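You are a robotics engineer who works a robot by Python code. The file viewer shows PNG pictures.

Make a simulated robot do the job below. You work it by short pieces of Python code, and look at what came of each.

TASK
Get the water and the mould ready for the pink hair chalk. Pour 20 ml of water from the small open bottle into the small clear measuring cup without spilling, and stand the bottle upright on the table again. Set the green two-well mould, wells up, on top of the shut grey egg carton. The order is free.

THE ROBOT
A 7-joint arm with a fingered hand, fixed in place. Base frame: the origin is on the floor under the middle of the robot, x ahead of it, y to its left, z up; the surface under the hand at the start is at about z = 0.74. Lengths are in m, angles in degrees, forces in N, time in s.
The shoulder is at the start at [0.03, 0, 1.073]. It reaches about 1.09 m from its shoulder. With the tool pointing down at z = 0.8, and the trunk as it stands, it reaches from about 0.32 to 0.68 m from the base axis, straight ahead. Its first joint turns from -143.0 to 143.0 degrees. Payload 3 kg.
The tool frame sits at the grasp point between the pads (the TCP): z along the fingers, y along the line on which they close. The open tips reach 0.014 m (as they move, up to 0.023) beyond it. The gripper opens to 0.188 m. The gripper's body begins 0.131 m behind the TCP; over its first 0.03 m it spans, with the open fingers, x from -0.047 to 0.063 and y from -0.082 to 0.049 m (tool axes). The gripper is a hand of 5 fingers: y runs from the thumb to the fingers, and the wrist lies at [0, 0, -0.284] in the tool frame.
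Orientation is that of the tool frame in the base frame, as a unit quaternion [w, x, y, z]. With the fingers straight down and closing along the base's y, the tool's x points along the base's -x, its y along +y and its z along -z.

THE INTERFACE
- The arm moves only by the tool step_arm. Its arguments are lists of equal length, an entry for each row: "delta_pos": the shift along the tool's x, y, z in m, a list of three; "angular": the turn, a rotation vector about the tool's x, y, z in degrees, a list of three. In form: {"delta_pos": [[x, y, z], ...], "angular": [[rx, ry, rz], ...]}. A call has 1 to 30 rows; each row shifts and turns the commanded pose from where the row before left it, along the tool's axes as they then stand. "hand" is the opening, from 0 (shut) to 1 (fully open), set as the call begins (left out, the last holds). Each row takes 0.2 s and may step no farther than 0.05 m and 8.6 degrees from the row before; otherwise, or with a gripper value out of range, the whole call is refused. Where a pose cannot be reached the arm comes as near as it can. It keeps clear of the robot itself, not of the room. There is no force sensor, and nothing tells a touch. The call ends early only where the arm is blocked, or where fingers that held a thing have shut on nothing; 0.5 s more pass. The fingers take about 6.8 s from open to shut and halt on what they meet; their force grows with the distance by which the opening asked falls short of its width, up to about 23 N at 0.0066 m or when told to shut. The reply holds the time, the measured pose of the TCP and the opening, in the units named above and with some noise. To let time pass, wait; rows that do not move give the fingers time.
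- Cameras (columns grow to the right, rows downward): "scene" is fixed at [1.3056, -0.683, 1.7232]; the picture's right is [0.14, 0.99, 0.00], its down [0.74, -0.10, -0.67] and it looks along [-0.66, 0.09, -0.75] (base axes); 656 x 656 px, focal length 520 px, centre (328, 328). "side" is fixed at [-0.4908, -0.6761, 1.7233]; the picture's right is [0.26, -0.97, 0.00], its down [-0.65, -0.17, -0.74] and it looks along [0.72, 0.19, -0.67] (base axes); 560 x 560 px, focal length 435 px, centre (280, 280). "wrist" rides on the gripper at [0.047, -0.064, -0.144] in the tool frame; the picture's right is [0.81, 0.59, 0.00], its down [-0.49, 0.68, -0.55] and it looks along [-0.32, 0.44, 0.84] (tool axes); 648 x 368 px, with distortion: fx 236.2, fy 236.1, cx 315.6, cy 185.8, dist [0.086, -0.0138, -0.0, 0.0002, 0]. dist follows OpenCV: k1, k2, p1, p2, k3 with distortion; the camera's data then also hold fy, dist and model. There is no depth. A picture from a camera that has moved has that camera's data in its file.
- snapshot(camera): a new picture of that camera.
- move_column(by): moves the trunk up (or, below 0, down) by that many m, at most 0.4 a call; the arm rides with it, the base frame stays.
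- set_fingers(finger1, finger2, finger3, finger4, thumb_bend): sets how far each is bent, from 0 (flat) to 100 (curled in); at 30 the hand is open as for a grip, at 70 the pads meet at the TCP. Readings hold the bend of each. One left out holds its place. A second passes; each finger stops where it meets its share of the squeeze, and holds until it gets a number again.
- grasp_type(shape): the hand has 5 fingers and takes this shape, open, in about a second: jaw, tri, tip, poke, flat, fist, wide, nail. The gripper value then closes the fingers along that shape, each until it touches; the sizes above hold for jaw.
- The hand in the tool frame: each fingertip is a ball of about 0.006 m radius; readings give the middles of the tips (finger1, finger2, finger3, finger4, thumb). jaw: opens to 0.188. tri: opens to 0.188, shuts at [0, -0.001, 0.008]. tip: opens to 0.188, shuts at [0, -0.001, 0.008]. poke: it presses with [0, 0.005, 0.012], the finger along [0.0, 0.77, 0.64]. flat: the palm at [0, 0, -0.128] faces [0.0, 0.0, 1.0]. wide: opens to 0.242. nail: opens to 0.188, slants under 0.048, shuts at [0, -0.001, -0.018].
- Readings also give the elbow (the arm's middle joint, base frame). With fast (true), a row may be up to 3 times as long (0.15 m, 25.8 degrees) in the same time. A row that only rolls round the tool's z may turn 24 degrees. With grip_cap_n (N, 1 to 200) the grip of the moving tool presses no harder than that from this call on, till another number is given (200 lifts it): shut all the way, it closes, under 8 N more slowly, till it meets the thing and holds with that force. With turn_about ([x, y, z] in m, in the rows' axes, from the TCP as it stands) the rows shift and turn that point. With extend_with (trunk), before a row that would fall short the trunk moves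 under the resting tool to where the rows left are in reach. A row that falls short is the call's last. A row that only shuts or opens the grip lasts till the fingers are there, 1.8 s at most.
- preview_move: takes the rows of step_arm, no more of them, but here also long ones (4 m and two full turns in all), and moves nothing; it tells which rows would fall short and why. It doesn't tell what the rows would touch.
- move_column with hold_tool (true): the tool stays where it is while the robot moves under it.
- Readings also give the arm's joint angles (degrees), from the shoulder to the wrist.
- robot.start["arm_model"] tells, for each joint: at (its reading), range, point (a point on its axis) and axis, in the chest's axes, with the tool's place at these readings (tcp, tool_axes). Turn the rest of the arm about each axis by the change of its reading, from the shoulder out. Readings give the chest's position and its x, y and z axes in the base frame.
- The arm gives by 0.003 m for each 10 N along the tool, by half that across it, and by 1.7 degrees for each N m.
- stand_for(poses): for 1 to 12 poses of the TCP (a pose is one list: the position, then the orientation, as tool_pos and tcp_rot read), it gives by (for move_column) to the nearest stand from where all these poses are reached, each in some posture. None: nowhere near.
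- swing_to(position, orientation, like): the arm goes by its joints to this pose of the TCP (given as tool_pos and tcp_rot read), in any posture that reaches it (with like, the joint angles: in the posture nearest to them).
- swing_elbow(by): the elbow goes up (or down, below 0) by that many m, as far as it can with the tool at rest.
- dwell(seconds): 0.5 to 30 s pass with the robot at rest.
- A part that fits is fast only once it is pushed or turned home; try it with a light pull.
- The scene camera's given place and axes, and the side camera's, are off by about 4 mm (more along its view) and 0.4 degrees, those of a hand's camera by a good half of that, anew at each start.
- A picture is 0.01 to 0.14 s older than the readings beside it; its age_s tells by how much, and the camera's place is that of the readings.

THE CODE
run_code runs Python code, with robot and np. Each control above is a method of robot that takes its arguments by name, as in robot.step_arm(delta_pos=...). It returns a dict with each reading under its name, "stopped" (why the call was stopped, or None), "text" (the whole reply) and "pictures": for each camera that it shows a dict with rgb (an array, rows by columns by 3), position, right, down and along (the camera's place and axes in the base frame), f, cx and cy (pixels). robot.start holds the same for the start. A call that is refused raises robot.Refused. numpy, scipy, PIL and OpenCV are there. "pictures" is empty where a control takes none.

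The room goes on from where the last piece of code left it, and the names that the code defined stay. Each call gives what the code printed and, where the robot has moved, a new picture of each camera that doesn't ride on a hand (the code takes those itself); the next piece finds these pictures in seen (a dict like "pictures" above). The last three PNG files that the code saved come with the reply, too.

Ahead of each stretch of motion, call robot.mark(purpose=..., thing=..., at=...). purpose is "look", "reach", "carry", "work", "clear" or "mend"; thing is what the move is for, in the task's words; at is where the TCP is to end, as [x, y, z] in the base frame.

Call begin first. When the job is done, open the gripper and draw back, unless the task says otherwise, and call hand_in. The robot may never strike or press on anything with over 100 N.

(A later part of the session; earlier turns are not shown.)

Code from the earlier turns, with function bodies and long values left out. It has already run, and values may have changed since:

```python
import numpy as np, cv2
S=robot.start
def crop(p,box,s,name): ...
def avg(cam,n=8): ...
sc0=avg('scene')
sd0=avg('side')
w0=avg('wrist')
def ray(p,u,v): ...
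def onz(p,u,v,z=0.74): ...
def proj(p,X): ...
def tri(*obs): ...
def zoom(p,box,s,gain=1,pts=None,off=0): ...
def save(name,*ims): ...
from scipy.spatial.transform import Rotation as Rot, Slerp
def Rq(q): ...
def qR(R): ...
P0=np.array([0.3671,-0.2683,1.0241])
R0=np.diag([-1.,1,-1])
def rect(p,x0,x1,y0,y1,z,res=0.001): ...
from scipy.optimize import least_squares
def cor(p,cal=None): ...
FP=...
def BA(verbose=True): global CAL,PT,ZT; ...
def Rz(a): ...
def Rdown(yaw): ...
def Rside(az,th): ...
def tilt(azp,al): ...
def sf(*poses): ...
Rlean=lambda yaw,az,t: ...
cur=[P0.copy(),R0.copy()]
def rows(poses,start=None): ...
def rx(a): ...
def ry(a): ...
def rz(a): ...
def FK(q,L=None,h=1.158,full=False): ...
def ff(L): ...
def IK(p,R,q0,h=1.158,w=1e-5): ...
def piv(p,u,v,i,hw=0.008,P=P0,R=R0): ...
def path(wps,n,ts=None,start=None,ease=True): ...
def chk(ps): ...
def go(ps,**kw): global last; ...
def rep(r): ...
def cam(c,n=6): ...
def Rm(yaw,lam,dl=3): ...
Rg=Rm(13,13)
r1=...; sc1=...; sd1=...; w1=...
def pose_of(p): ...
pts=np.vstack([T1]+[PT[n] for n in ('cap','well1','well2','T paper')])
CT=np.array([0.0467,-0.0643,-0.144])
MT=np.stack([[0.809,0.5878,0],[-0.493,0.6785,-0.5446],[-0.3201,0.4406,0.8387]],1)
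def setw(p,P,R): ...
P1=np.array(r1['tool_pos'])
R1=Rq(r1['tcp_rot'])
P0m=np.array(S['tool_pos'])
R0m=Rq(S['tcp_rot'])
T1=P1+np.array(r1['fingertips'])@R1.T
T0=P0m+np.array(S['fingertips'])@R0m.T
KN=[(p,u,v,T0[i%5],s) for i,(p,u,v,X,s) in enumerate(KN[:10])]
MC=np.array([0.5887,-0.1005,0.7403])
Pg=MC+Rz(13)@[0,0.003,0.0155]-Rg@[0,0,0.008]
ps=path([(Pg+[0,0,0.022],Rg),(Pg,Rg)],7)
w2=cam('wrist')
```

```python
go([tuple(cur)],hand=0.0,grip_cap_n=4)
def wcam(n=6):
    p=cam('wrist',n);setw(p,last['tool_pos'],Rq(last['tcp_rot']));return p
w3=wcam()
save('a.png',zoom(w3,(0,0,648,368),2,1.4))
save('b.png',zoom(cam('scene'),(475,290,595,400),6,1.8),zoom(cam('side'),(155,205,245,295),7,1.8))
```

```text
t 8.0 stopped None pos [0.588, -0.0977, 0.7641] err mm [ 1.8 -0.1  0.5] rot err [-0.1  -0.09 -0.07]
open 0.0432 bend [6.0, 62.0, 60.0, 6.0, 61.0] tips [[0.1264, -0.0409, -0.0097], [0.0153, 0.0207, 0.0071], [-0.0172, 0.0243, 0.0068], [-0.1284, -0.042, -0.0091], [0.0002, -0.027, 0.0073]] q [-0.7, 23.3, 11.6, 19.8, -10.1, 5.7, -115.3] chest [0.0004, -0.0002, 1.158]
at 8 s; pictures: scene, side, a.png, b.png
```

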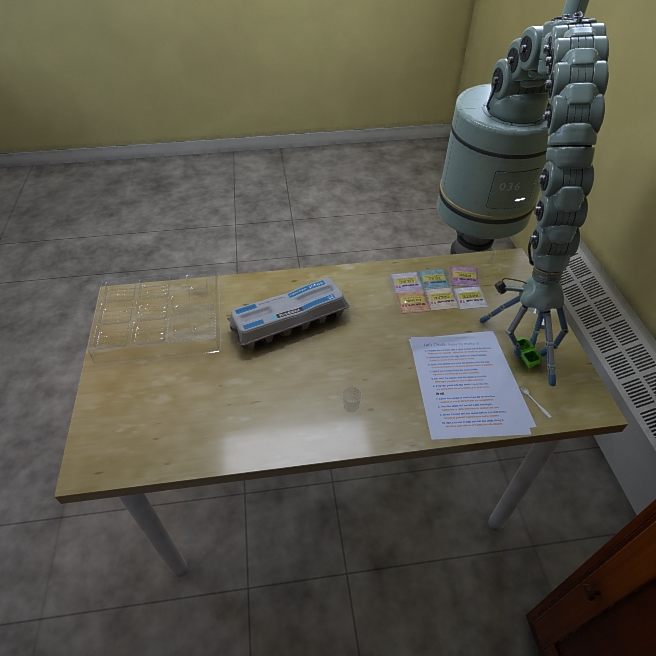

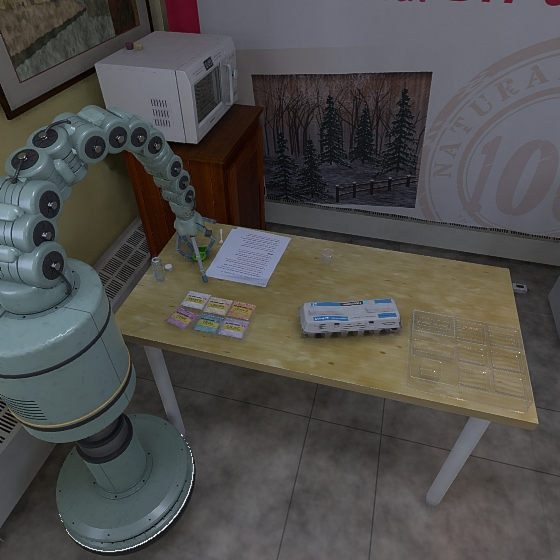

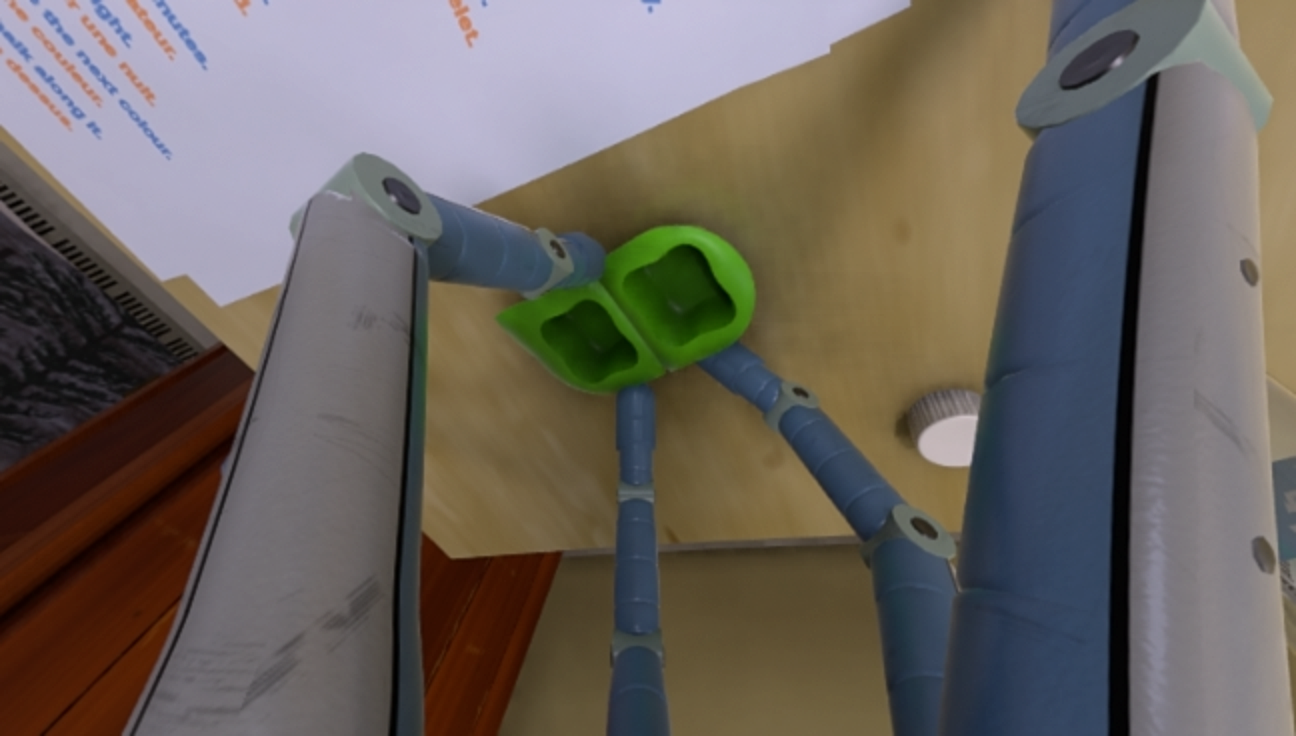

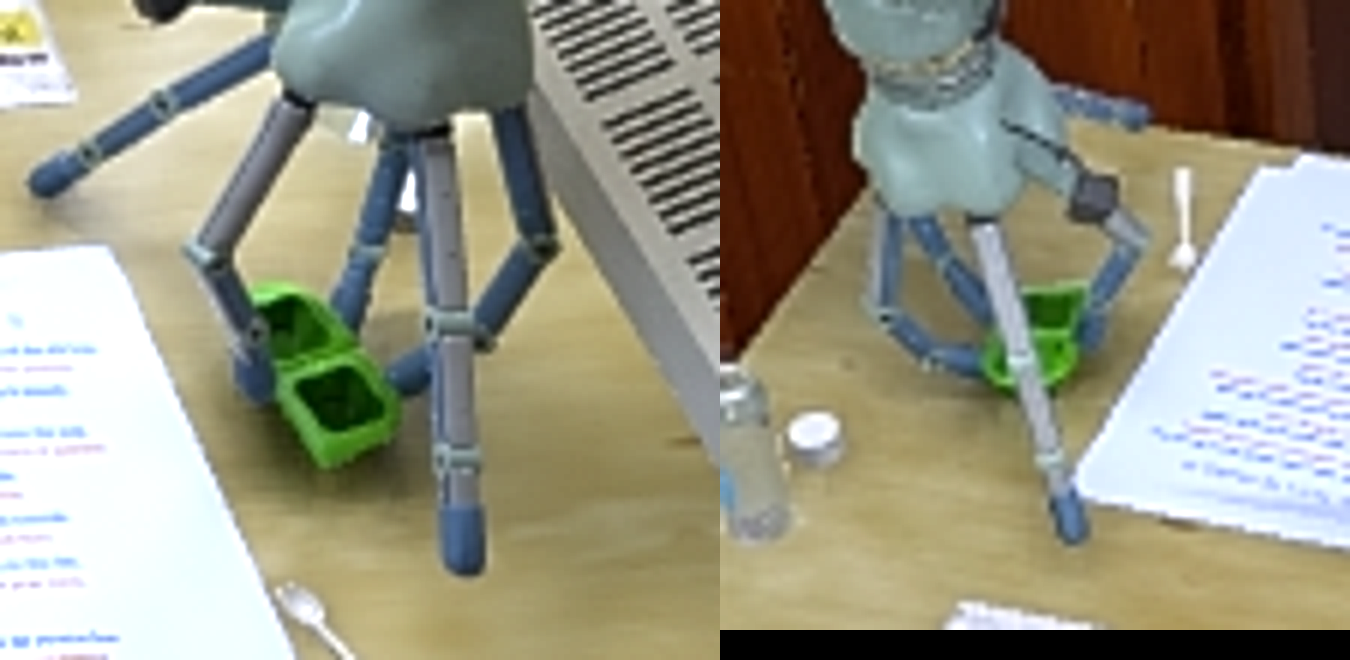

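```python
robot.mark(purpose='carry',thing='green two-well mould',at=[0.401,-0.655,0.83])
cur[0]=cur[0]+[0.0017,0,0.0002]
go(path([(cur[0]+[0,-0.003,0.035],Rg)],4))
w4=wcam();sc4=cam('scene');sd4=cam('side')
save('a.png',zoom(w4,(0,0,648,368),2,1.4))
save('b.png',zoom(sc4,(505,315,565,375),11,1.8),zoom(sd4,(170,220,225,275),11,1.8))
save('c.png',zoom(w2,(240,100,390,210),5,1.8),zoom(w4,(240,100,390,210),5,1.8))
```

```text
t 9.3 stopped None pos [0.5865, -0.1015, 0.7993] err mm [-1.4 -0.9  0.5] rot err [-0.1  -0.09 -0.07]
open 0.0427 bend [15.0, 62.0, 60.0, 11.0, 61.0] tips [[0.1161, -0.0377, -0.0014], [0.0149, 0.0199, 0.0071], [-0.0174, 0.0236, 0.0077], [-0.1208, -0.0384, -0.0028], [0.0002, -0.027, 0.0073]] q [1.8, 21.5, 10.2, 20.6, -12.1, 6.5, -112.8] chest [0.0005, -0.0002, 1.1579]
at 9 s; pictures: scene, side, a.png, b.png, c.png
```

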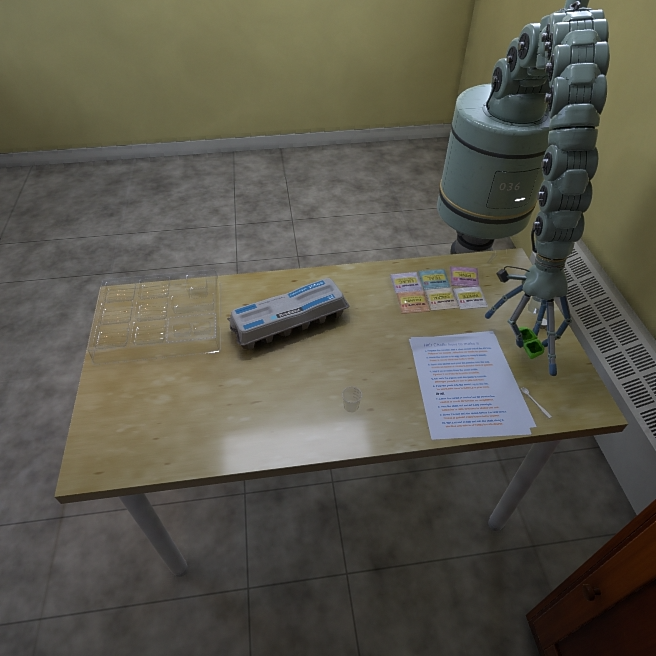

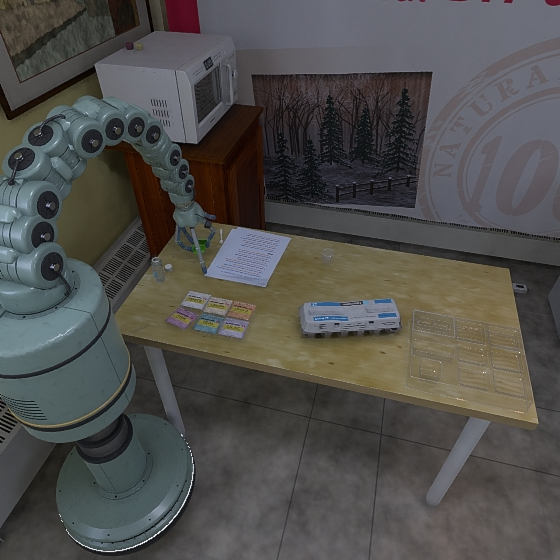

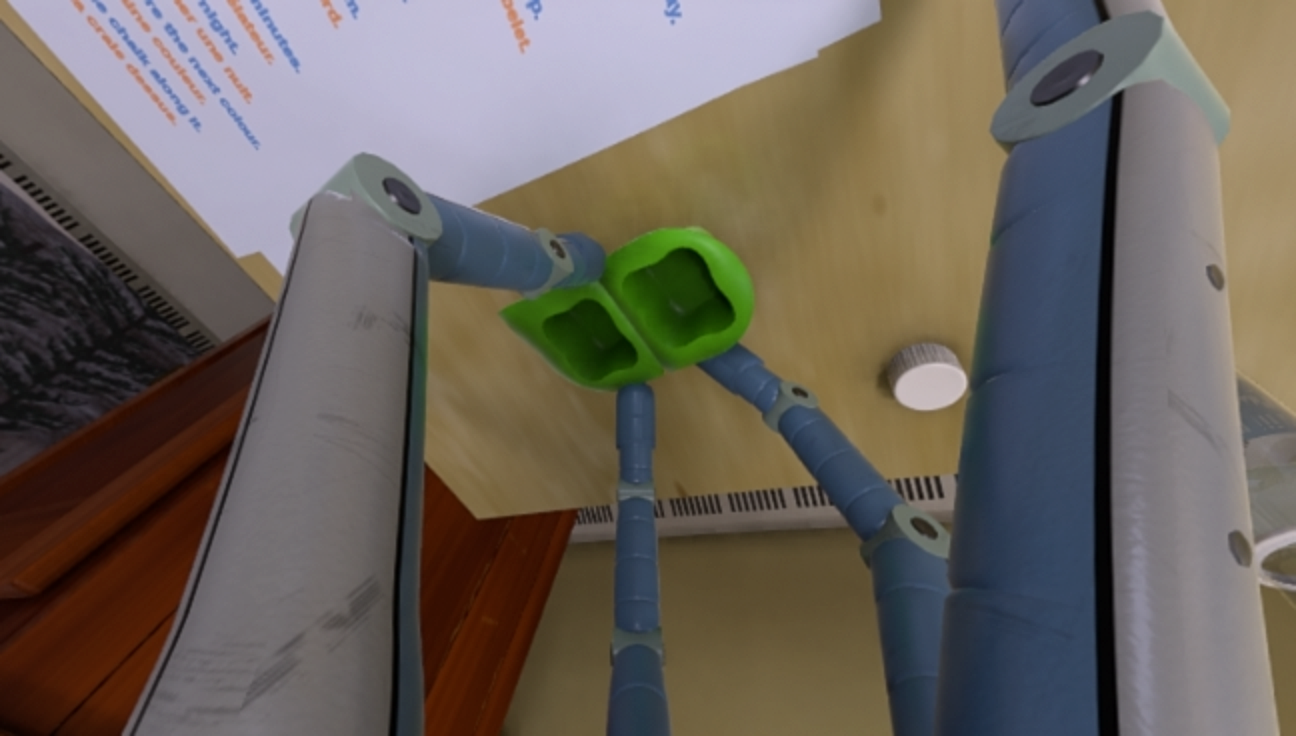

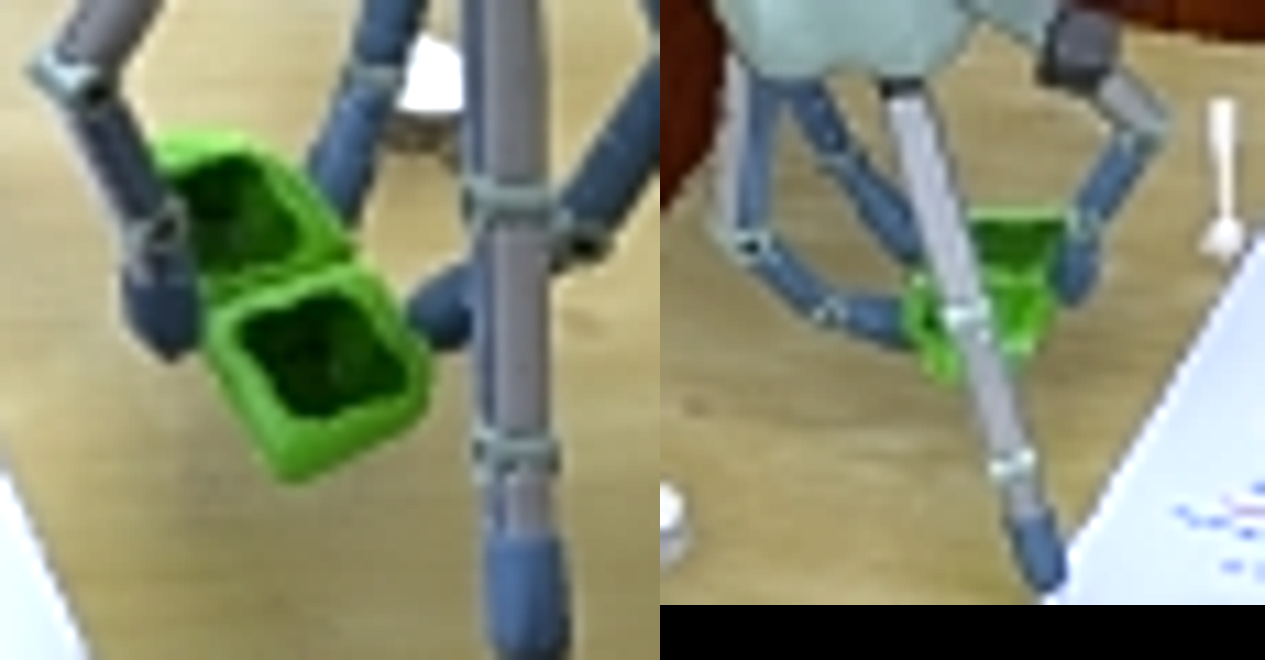

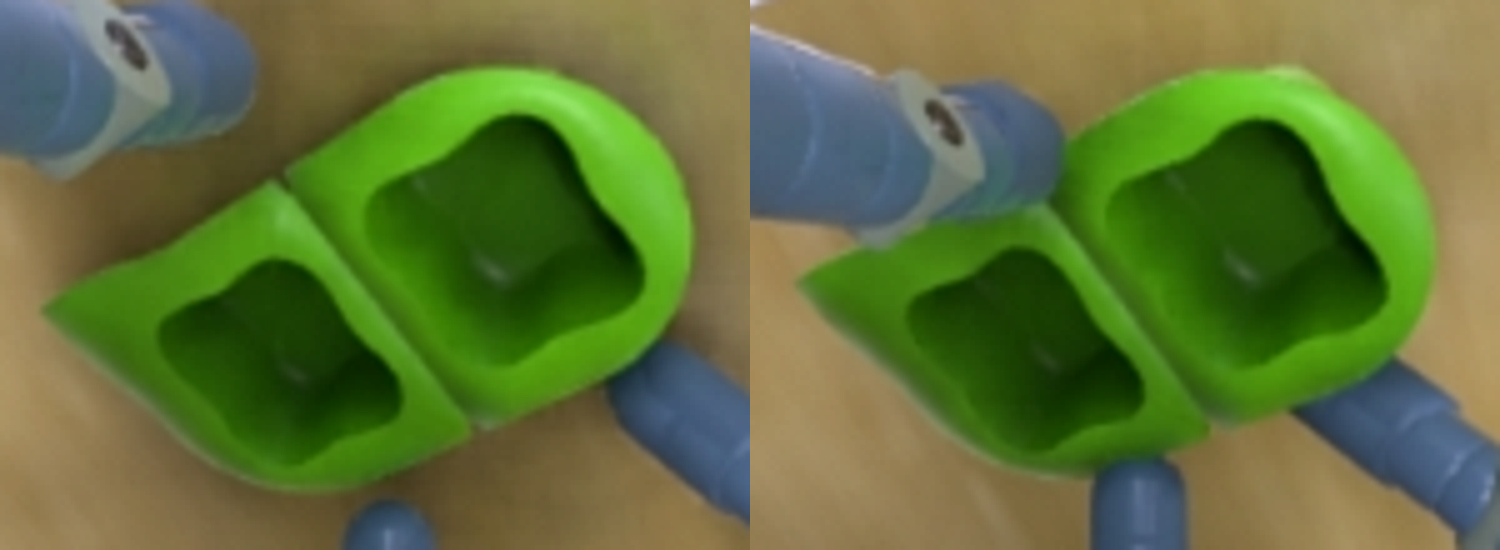

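```python
# model points from the picture before the grip (on z=0.760), then PnP with wrist + scene
u2=[(42,311),(160,335),(275,258),(402,400),(290,465),(365,205),(530,114),(645,283),(500,366),(470,430)]
u4=[(797,281),(908,316),(1020,247),(1143,392),(1032,451),(1107,207),(1262,119),(1388,292),(1244,367),(1210,425)]
Mw=np.array([onz(cor(w2),240+x/5,100+y/5,0.760) for x,y in u2]); print(Mw[0],Mw[1:5].mean(0),Mw[5:9].mean(0))
c0=Mw[1:9].mean(0); Mm=(Mw-c0)@Rz(13)
us={0:(288,484),1:(298,418),2:(238,322),3:(345,293),4:(408,380),7:(245,152),8:(303,243),9:(358,258)}
def fitm(wp,uw,sp,us,x0):
    def f(x):
        X=Mm@Rot.from_euler('ZYX',x[3:],degrees=True).as_matrix().T+x[:3]
        r=[(proj(cor(wp),X[i])[0]-u) for i,u in uw.items()]+[(proj(cor(sp),X[i])[0]-u) for i,u in us.items()]
        return np.ravel(r)
    s=least_squares(f,x0,x_scale=[.001]*3+[1]*3);print(s.x.round(4),np.abs(s.fun).max());return s.x
x=fitm(w4,{i:(240+(a-750)/5,100+b/5) for i,(a,b) in enumerate(u4)},sc4,{i:(505+a/11,315+b/11) for i,(a,b) in us.items()},[.588,-.1,.795,13,0,0])
Rmt=w4['R'].T@Rot.from_euler('ZYX',x[3:],degrees=True).as_matrix(); pmt=w4['R'].T@(x[:3]-w4['P']);print(pmt,Rmt)
CC=np.array([0.402,-0.662,0.806]); ca=np.array([-0.323,0.946,0]); cl=np.array([0.946,0.323,0])
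for yaw in (-40,-50,-60):
    R=Rz(yaw)@Rmt.T; P=CC+[0,0,0.02]-R@pmt
    T=P+np.array(last['fingertips'])@R.T
    print(yaw,P.round(4),R[:,2].round(3),IK(P,R,np.array([60,25,0,5,0,15,-90.])),'\n',np.c_[(T-CC)@ca,(T-CC)@cl,T[:,2]].round(3))
```

```text
[ 0.6382084  -0.11396277  0.76      ] [ 0.60751444 -0.09529961  0.76      ] [ 0.56982357 -0.1039832   0.76      ]
[ 0.588  -0.1051  0.7963 12.4278  5.9732  0.3452] 1.2533456301376873
[ 6.99672463e-05 -3.67904692e-03  3.31676894e-03] [[-0.94527835 -0.01102384 -0.3260787 ]
 [ 0.00848864  0.99825972 -0.0583564 ]
 [ 0.32615454 -0.057931   -0.94353973]]
-40 [ 0.4037 -0.6584  0.8289] [ 0.213 -0.254 -0.944] (array([  62.08892606,   35.51530376,    0.16535564,   -5.02140704,
          4.29822083,   24.80376838, -112.90772883]), np.float64(0.0017943841886446095)) 
 [[ 0.077 -0.088  0.795]
 [ 0.023  0.013  0.816]
 [-0.002  0.033  0.826]
 [-0.113  0.03   0.873]
 [-0.013 -0.02   0.824]]
-50 [ 0.4043 -0.6588  0.8289] [ 0.165 -0.287 -0.944] (array([ 6.04549388e+01,  3.54765768e+01, -1.35879246e-03, -4.96030616e+00,
        1.30285629e-01,  2.46538004e+01, -1.00536203e+02]), np.float64(0.000798298534295404)) 
 [[ 0.091 -0.073  0.795]
 [ 0.02   0.017  0.816]
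 [-0.007  0.032  0.826]
 [-0.116  0.01   0.873]
 [-0.009 -0.022  0.824]]
-60 [ 0.4049 -0.6592  0.8289] [ 0.113 -0.311 -0.944] (array([ 58.82256033,  35.52708116,  -0.16053595,  -5.03000224,
        -4.0342499 ,  24.75304404, -88.1769618 ]), np.float64(0.0025241888240025608)) 
 [[ 0.103 -0.056  0.795]
 [ 0.017  0.02   0.816]
 [-0.013  0.03   0.826]
 [-0.116 -0.011  0.873]
 [-0.006 -0.023  0.824]]
at 9 s; pictures: none, as the robot has not moved
```

```python
Rp=tilt(-71,-2.5)@Rz(-48)@Rmt.T
CC=np.array([0.402,-0.662,0.806]); Pp=CC+[0,0,0.02]-Rp@pmt
mid=Slerp([0,1],Rot.from_matrix([Rg,Rp]))
ps=path([([0.585,-0.17,0.875],mid(0.12).as_matrix()),([0.535,-0.44,0.905],mid(0.6).as_matrix()),(Pp+[0.02,0.035,0.065],mid(0.96).as_matrix()),(Pp+[0,0,0.025],Rp)],22)
for p,R in ps[12:]:
    T=p+R@np.array([0.116,-0.038,0.005]); print(np.round([(T-CC)@ca,(T-CC)@cl,T[2]],3),end='')
if chk(ps):
    go(ps)
    w5=wcam();sc5=cam('scene');sd5=cam('side');r5=last
    save('a.png',zoom(w5,(0,0,648,368),2,1.4))
    save('b.png',zoom(sc5,(220,235,360,365),8,1.6));save('c.png',zoom(sd5,(285,260,415,350),9,1.6))
```

```text
[0.188 0.066 0.866][0.166 0.038 0.864][0.147 0.009 0.861][ 0.131 -0.017  0.857][ 0.117 -0.037  0.853][ 0.106 -0.051  0.85 ][ 0.098 -0.061  0.84 ][ 0.092 -0.068  0.828][ 0.087 -0.073  0.817][ 0.085 -0.076  0.81 ]max step 0.05 5.28
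every row is in reach
fingertips at the last pose, as now bent (base frame): [[0.301, -0.605, 0.818], [0.41, -0.638, 0.841], [0.434, -0.658, 0.852], [0.45, -0.766, 0.905], [0.384, -0.679, 0.85]]
t 14.4 stopped None pos [0.4037, -0.6603, 0.8551] err mm [-0.5 -1.7  1.3] rot err [-0.17 -0.31  0.16]
open 0.0414 bend [16.0, 62.0, 60.0, 11.0, 61.0] tips [[0.1155, -0.0382, -0.0008], [0.0153, 0.0205, 0.0079], [-0.0174, 0.0236, 0.0077], [-0.1208, -0.0384, -0.0028], [0.0005, -0.0266, 0.0086]] q [44.2, 31.9, 11.3, -0.1, 5.4, 21.1, -110.0] chest [-0.0004, -0.0006, 1.1534]
at 14 s; pictures: scene, side, a.png, b.png, c.png
```

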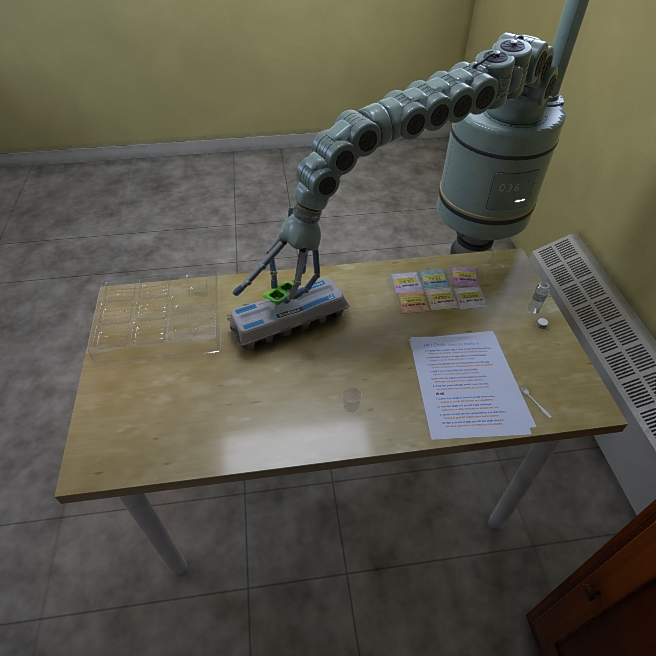

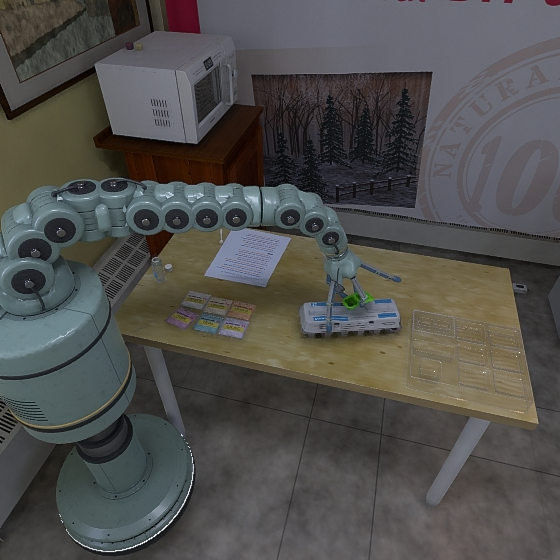

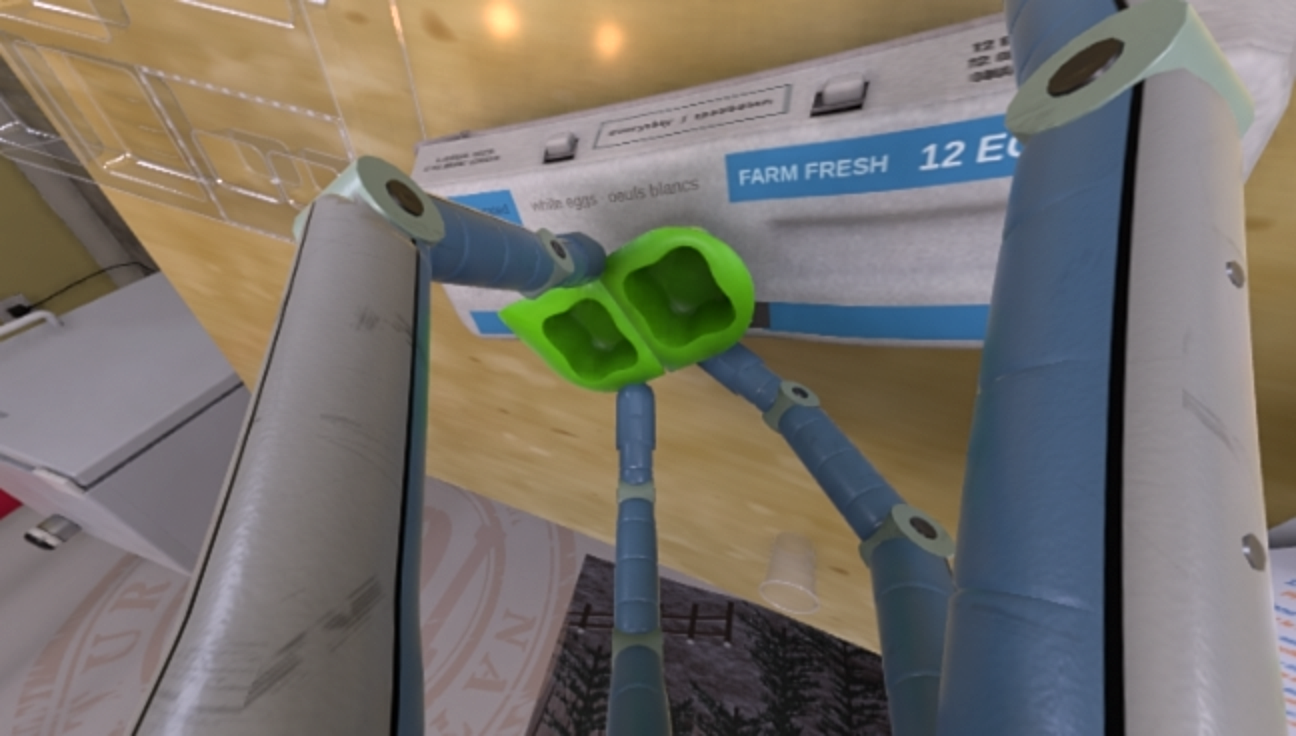

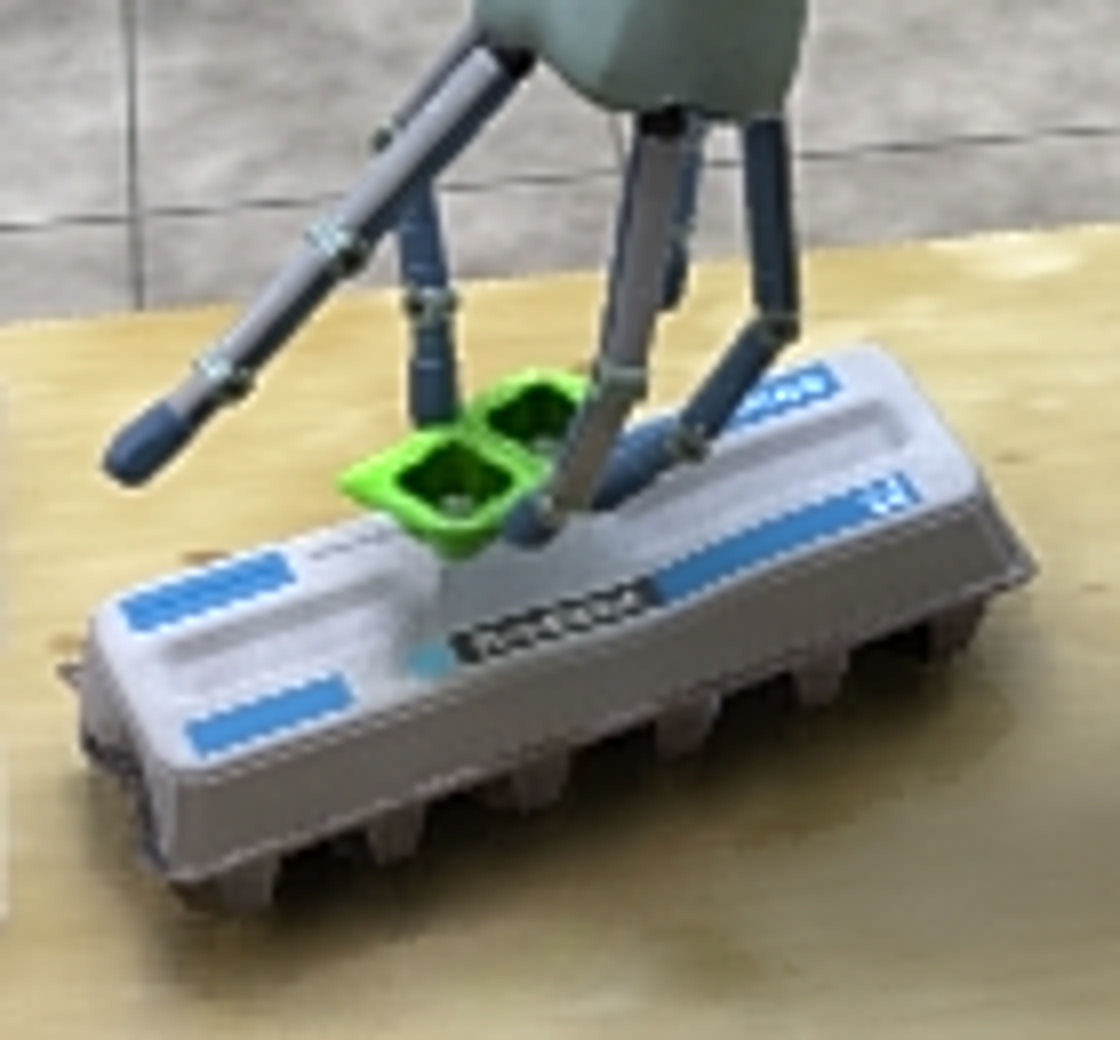

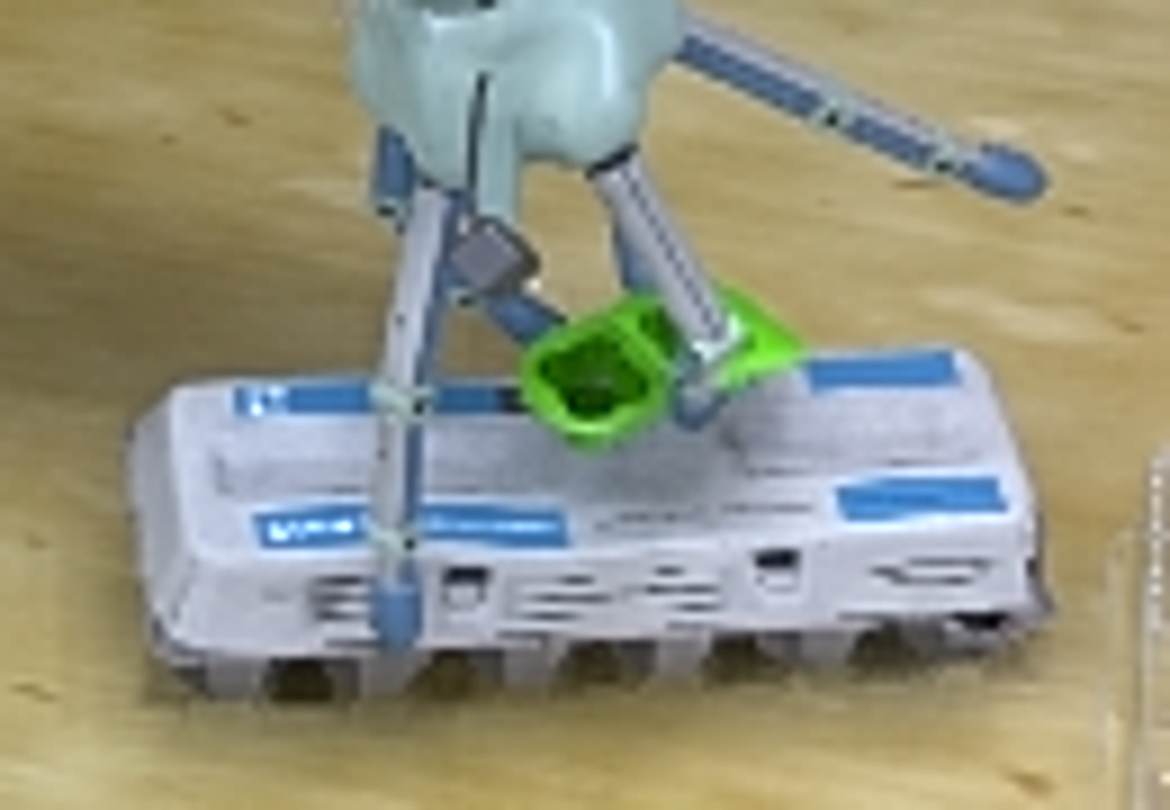

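```python
T5=w5['P']+np.array(r5['fingertips'])@w5['R'].T
print(proj(cor(w5),np.array([PT['b3e'],PT['blk'],PT['cup']]))*2)
FP['b3e'].append((w5,727/2,178/2));FP['blk'].append((w5,770/2,316/2));FP['cup'].append((w5,789/2,597/2))
for i,(x,y) in {3:(131,461),2:(527,524)}.items(): KN.append((sc5,220+x/8,235+y/8,T5[i],0.5))
for i,(x,y) in {0:(396,628),3:(1025,180),4:(693,410)}.items(): KN.append((sd5,285+x/9,260+y/9,T5[i],0.5))
BA()
X=(w5['R']@(pmt[:,None]+Rmt@Mm.T)).T+w5['P']
print(w5['P']+w5['R']@pmt)
print(tri((cor(sc5),220+340/8,235+487/8),(cor(sd5),285+808/9,260+352/9),(cor(w5),499/2,312/2)),X[0])
print(tri((cor(sc5),220+540/8,235+418/8),(cor(sd5),285+592/9,260+375/9),(cor(w5),679/2,296/2)),X[5:9].mean(0))
save('a.png',zoom(cor(sc5),(250,270,320,320),10,1.6,X),zoom(cor(sd5),(330,280,390,330),10,1.6,X))
save('b.png',zoom(w5,(370,255,420,315),14,3.5,off=70))
```

```text
[[722.74424718 184.24366766]
 [766.94671535 320.91707759]
 [787.02606287 597.54339417]]
rms 0.5515647401703645 ZT 0.7403667629346676
scene [ 0.6 -1.1  5.7] [-0.05  0.15 -0.07]
side [1.  0.6 2.1] [-0.35  0.04  0.28]
wrist [-2.2  0.6  7.6] [0.07 0.   0.05]
cup [ 0.6731 -0.539   0.785 ] [0.1, 0.2, 0.4]
btop [ 0.4447 -0.0171  0.8284] [0.2, 0.1, 0.2]
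cap [ 0.5007 -0.0213  0.7548] [0.2, 0.2, 0.1, 0.3]
spoon [ 0.7629 -0.1134  0.7426] [0.0, 0.1, 0.2]
T paper [ 0.5019 -0.1493  0.7404] [0.3, 0.2, 0.7, 0.1]
white [ 0.4184 -0.1325  0.7404] [0.2, 0.4, 0.4]
well1 [ 0.5697 -0.1041  0.7602] [0.1, 0.2, 0.3, 0.1]
well2 [ 0.6074 -0.0953  0.7601] [0.1, 0.2, 0.3, 0.3]
lblue [ 0.4422 -0.6907  0.8065] [0.1, 0.1]
blue1 [ 0.4595 -0.7395  0.8073] [0.1, 0.2]
blue2 [ 0.4062 -0.7559  0.807 ] [0.0, 0.1]
c12 [ 0.3951 -0.5464  0.8082] [0.0, 0.0]
b3e [ 0.3695 -0.6492  0.8017] [0.1, 0.2, 0.1]
b3e2 [ 0.3382 -0.555   0.8085] [0.0, 0.0]
blk [ 0.4194 -0.6196  0.8024] [0.1, 0.1, 0.2]
mcorner [ 0.6374 -0.1135  0.7599] [0.1, 0.1]
[ 0.40155239 -0.66375174  0.85226901]
(array([ 0.4135, -0.713 ,  0.8538]), [0.0012, 0.0004, 0.0011]) [ 0.41315969 -0.71393666  0.85471785]
(array([ 0.3891, -0.6499,  0.8504]), [0.0009, 0.0013, 0.001]) [ 0.3885873  -0.64942987  0.85137894]
at 14 s; pictures: a.png, b.png
```

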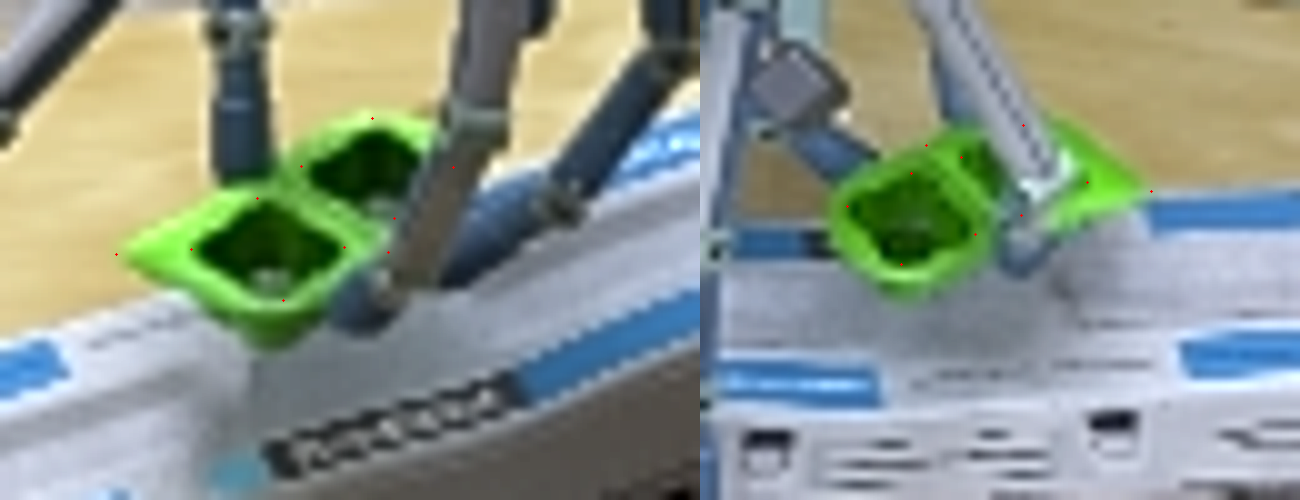

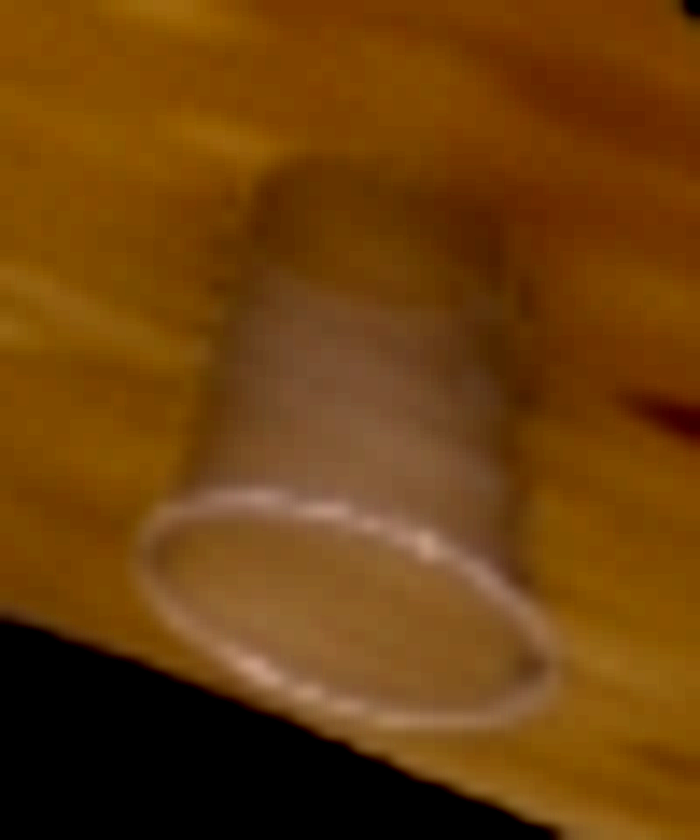

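```python
cur[0]=np.array(last['tool_pos']);cur[1]=Rq(last['tcp_rot'])
Pp=cur[0]+[-0.0012,0.0035,-0.0265]
robot.mark(purpose='carry',thing='green two-well mould',at=Pp.round(4).tolist())
ps=path([(Pp,cur[1])],5)
if chk(ps):
    go(ps)
    w6=wcam()
    robot.mark(purpose='clear',thing='green two-well mould',at=Pp.round(4).tolist())
    go([tuple(cur)],hand=0.42)
    w7=wcam();sc7=cam('scene');sd7=cam('side')
    save('a.png',zoom(w6,(220,60,420,220),4,1.4),zoom(w7,(220,60,420,220),4,1.4))
    save('b.png',zoom(sc7,(250,275,320,325),10,1.6),zoom(sd7,(325,285,385,335),10,1.6))
```

```text
max step 0.0071 0.0
every row is in reach
fingertips at the last pose, as now bent (base frame): [[0.299, -0.602, 0.79], [0.409, -0.634, 0.815], [0.433, -0.655, 0.826], [0.449, -0.763, 0.878], [0.383, -0.676, 0.823]]
t 15.9 stopped None pos [0.4024, -0.6561, 0.8284] err mm [-0.1  0.7 -0.2] rot err [0. 0. 0.]
open 0.0419 bend [16.0, 62.0, 60.0, 11.0, 61.0] tips [[0.1155, -0.0382, -0.0008], [0.0152, 0.0208, 0.0067], [-0.0181, 0.0239, 0.007], [-0.1208, -0.0384, -0.0028], [0.0005, -0.0266, 0.0086]] q [44.1, 32.3, 11.4, 0.8, 6.1, 19.6, -110.5] chest [-0.0003, -0.0005, 1.1535]
t 17.7 stopped None pos [0.4023, -0.6564, 0.8295] err mm [-0.2  0.4  0.9] rot err [-0.08  0.   -0.27]
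open 0.0792 bend [0.0, 54.0, 53.0, 0.0, 53.0] tips [[0.1384, -0.0455, -0.0176], [0.0247, 0.0349, 0.0072], [-0.0267, 0.0365, 0.0063], [-0.136, -0.044, -0.0166], [-0.0001, -0.0461, 0.0068]] q [44.3, 32.4, 11.3, 0.6, 6.2, 19.8, -110.5] chest [-0.0004, -0.0004, 1.1535]
at 18 s; pictures: scene, side, a.png, b.png
```

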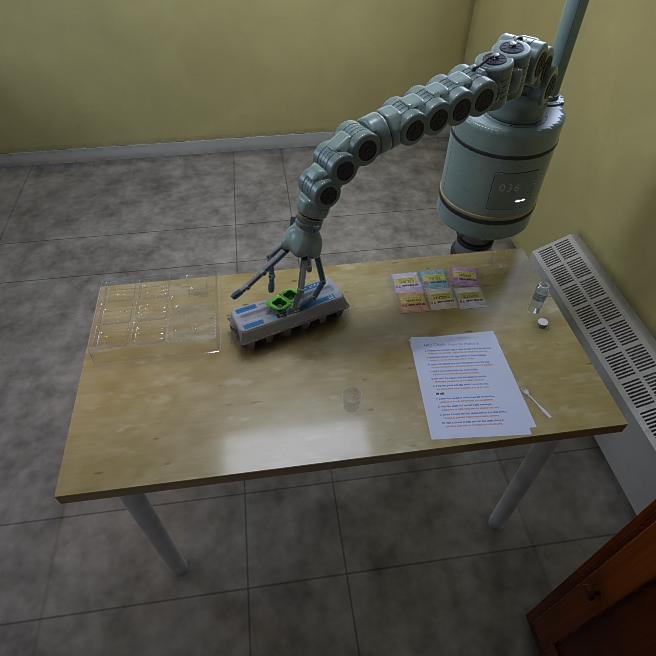

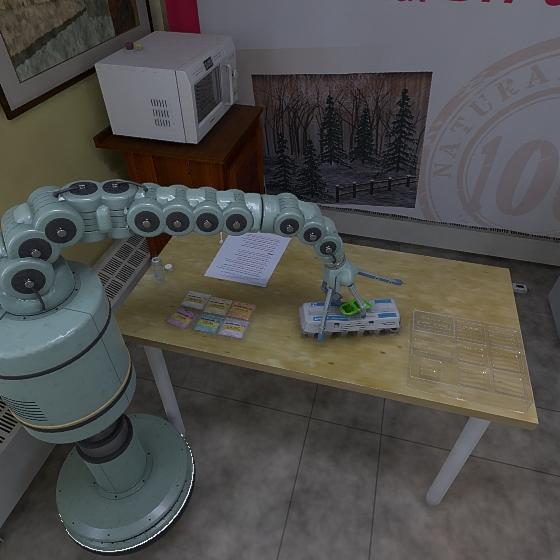

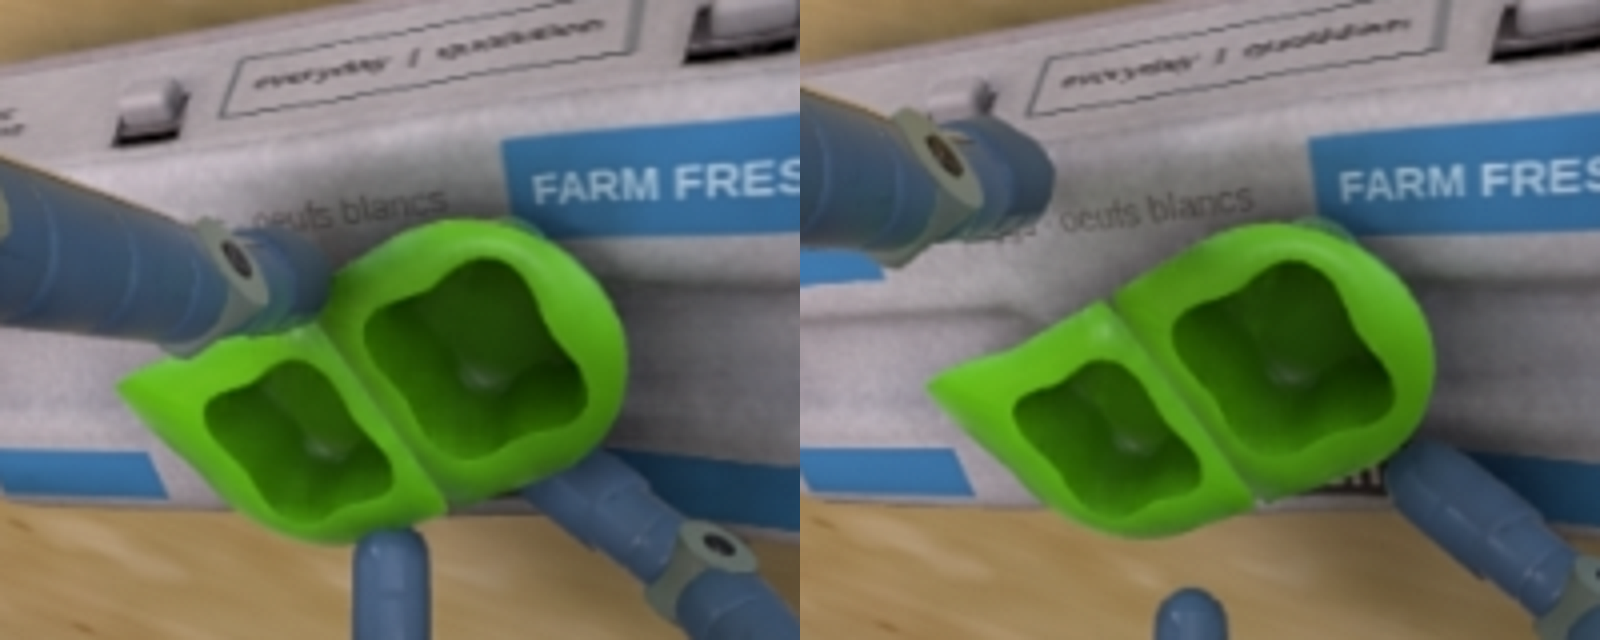

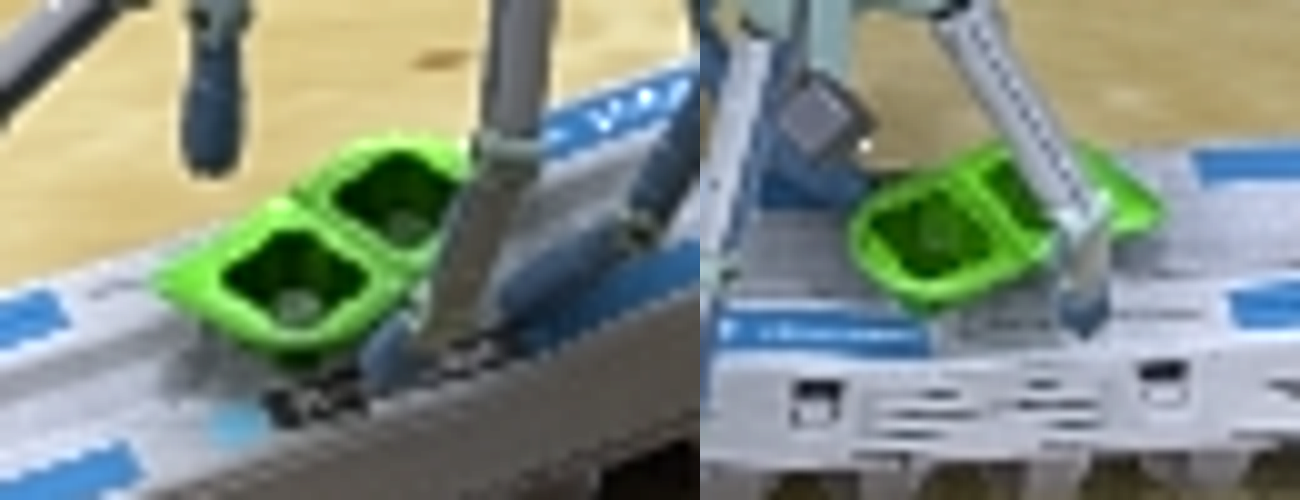

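```python
def circ(c,r,n=60,R=np.eye(3)):
    a=np.linspace(0,2*np.pi,n,endpoint=False); return np.array(c)+np.c_[r*np.cos(a),r*np.sin(a),0*a]@R.T
BC=np.array([0.4447,-0.0171,0.7403]); CU=np.array([0.6731,-0.539,0.7403])
bp=np.vstack([circ(BC+[0,0,h],r,40) for h,r in [(0.002,.0175),(0.07,.0175),(0.088,.012)]])
save('a.png',zoom(cor(sc0),(520,275,560,325),12,2.2,bp,30),zoom(cor(sd0),(142,248,177,293),12,2.5,bp,20),zoom(cor(w0),(338,190,380,250),12,2.5,bp,20))
cp=np.vstack([circ(CU+[0,0,h],r,40) for h,r in [(0.0,.016),(0.045,.0212)]])
save('b.png',zoom(cor(sc0),(332,378,372,418),12,2.5,cp,50),zoom(cor(w5),(370,255,420,315),10,3.,cp,50),zoom(cor(w0),(0,22,55,77),9,2.5,cp,30))
save('c.png',zoom(cor(w1),(475,120,535,200),9,2,bp),zoom(cor(w4),(600,170,648,310),6,2,bp))
print(piv(w4,923/2,527/2,1,.008,w4['P'],w4['R']),piv(w4,800/2,392/2,1,.007,w4['P'],w4['R']))
print(onz(cor(sc0),524,249,0.74),onz(cor(sc0),627,425,0.74),onz(cor(sc0),55,497,0.74))
```

```text
[ 0.0618 -0.067 ] [ 0.0488 -0.0208]
[0.20606929 0.05236145 0.74      ] [0.80231775 0.04501177 0.74      ] [ 0.80144538 -1.14803801  0.74      ]
at 18 s; pictures: a.png, b.png, c.png
```

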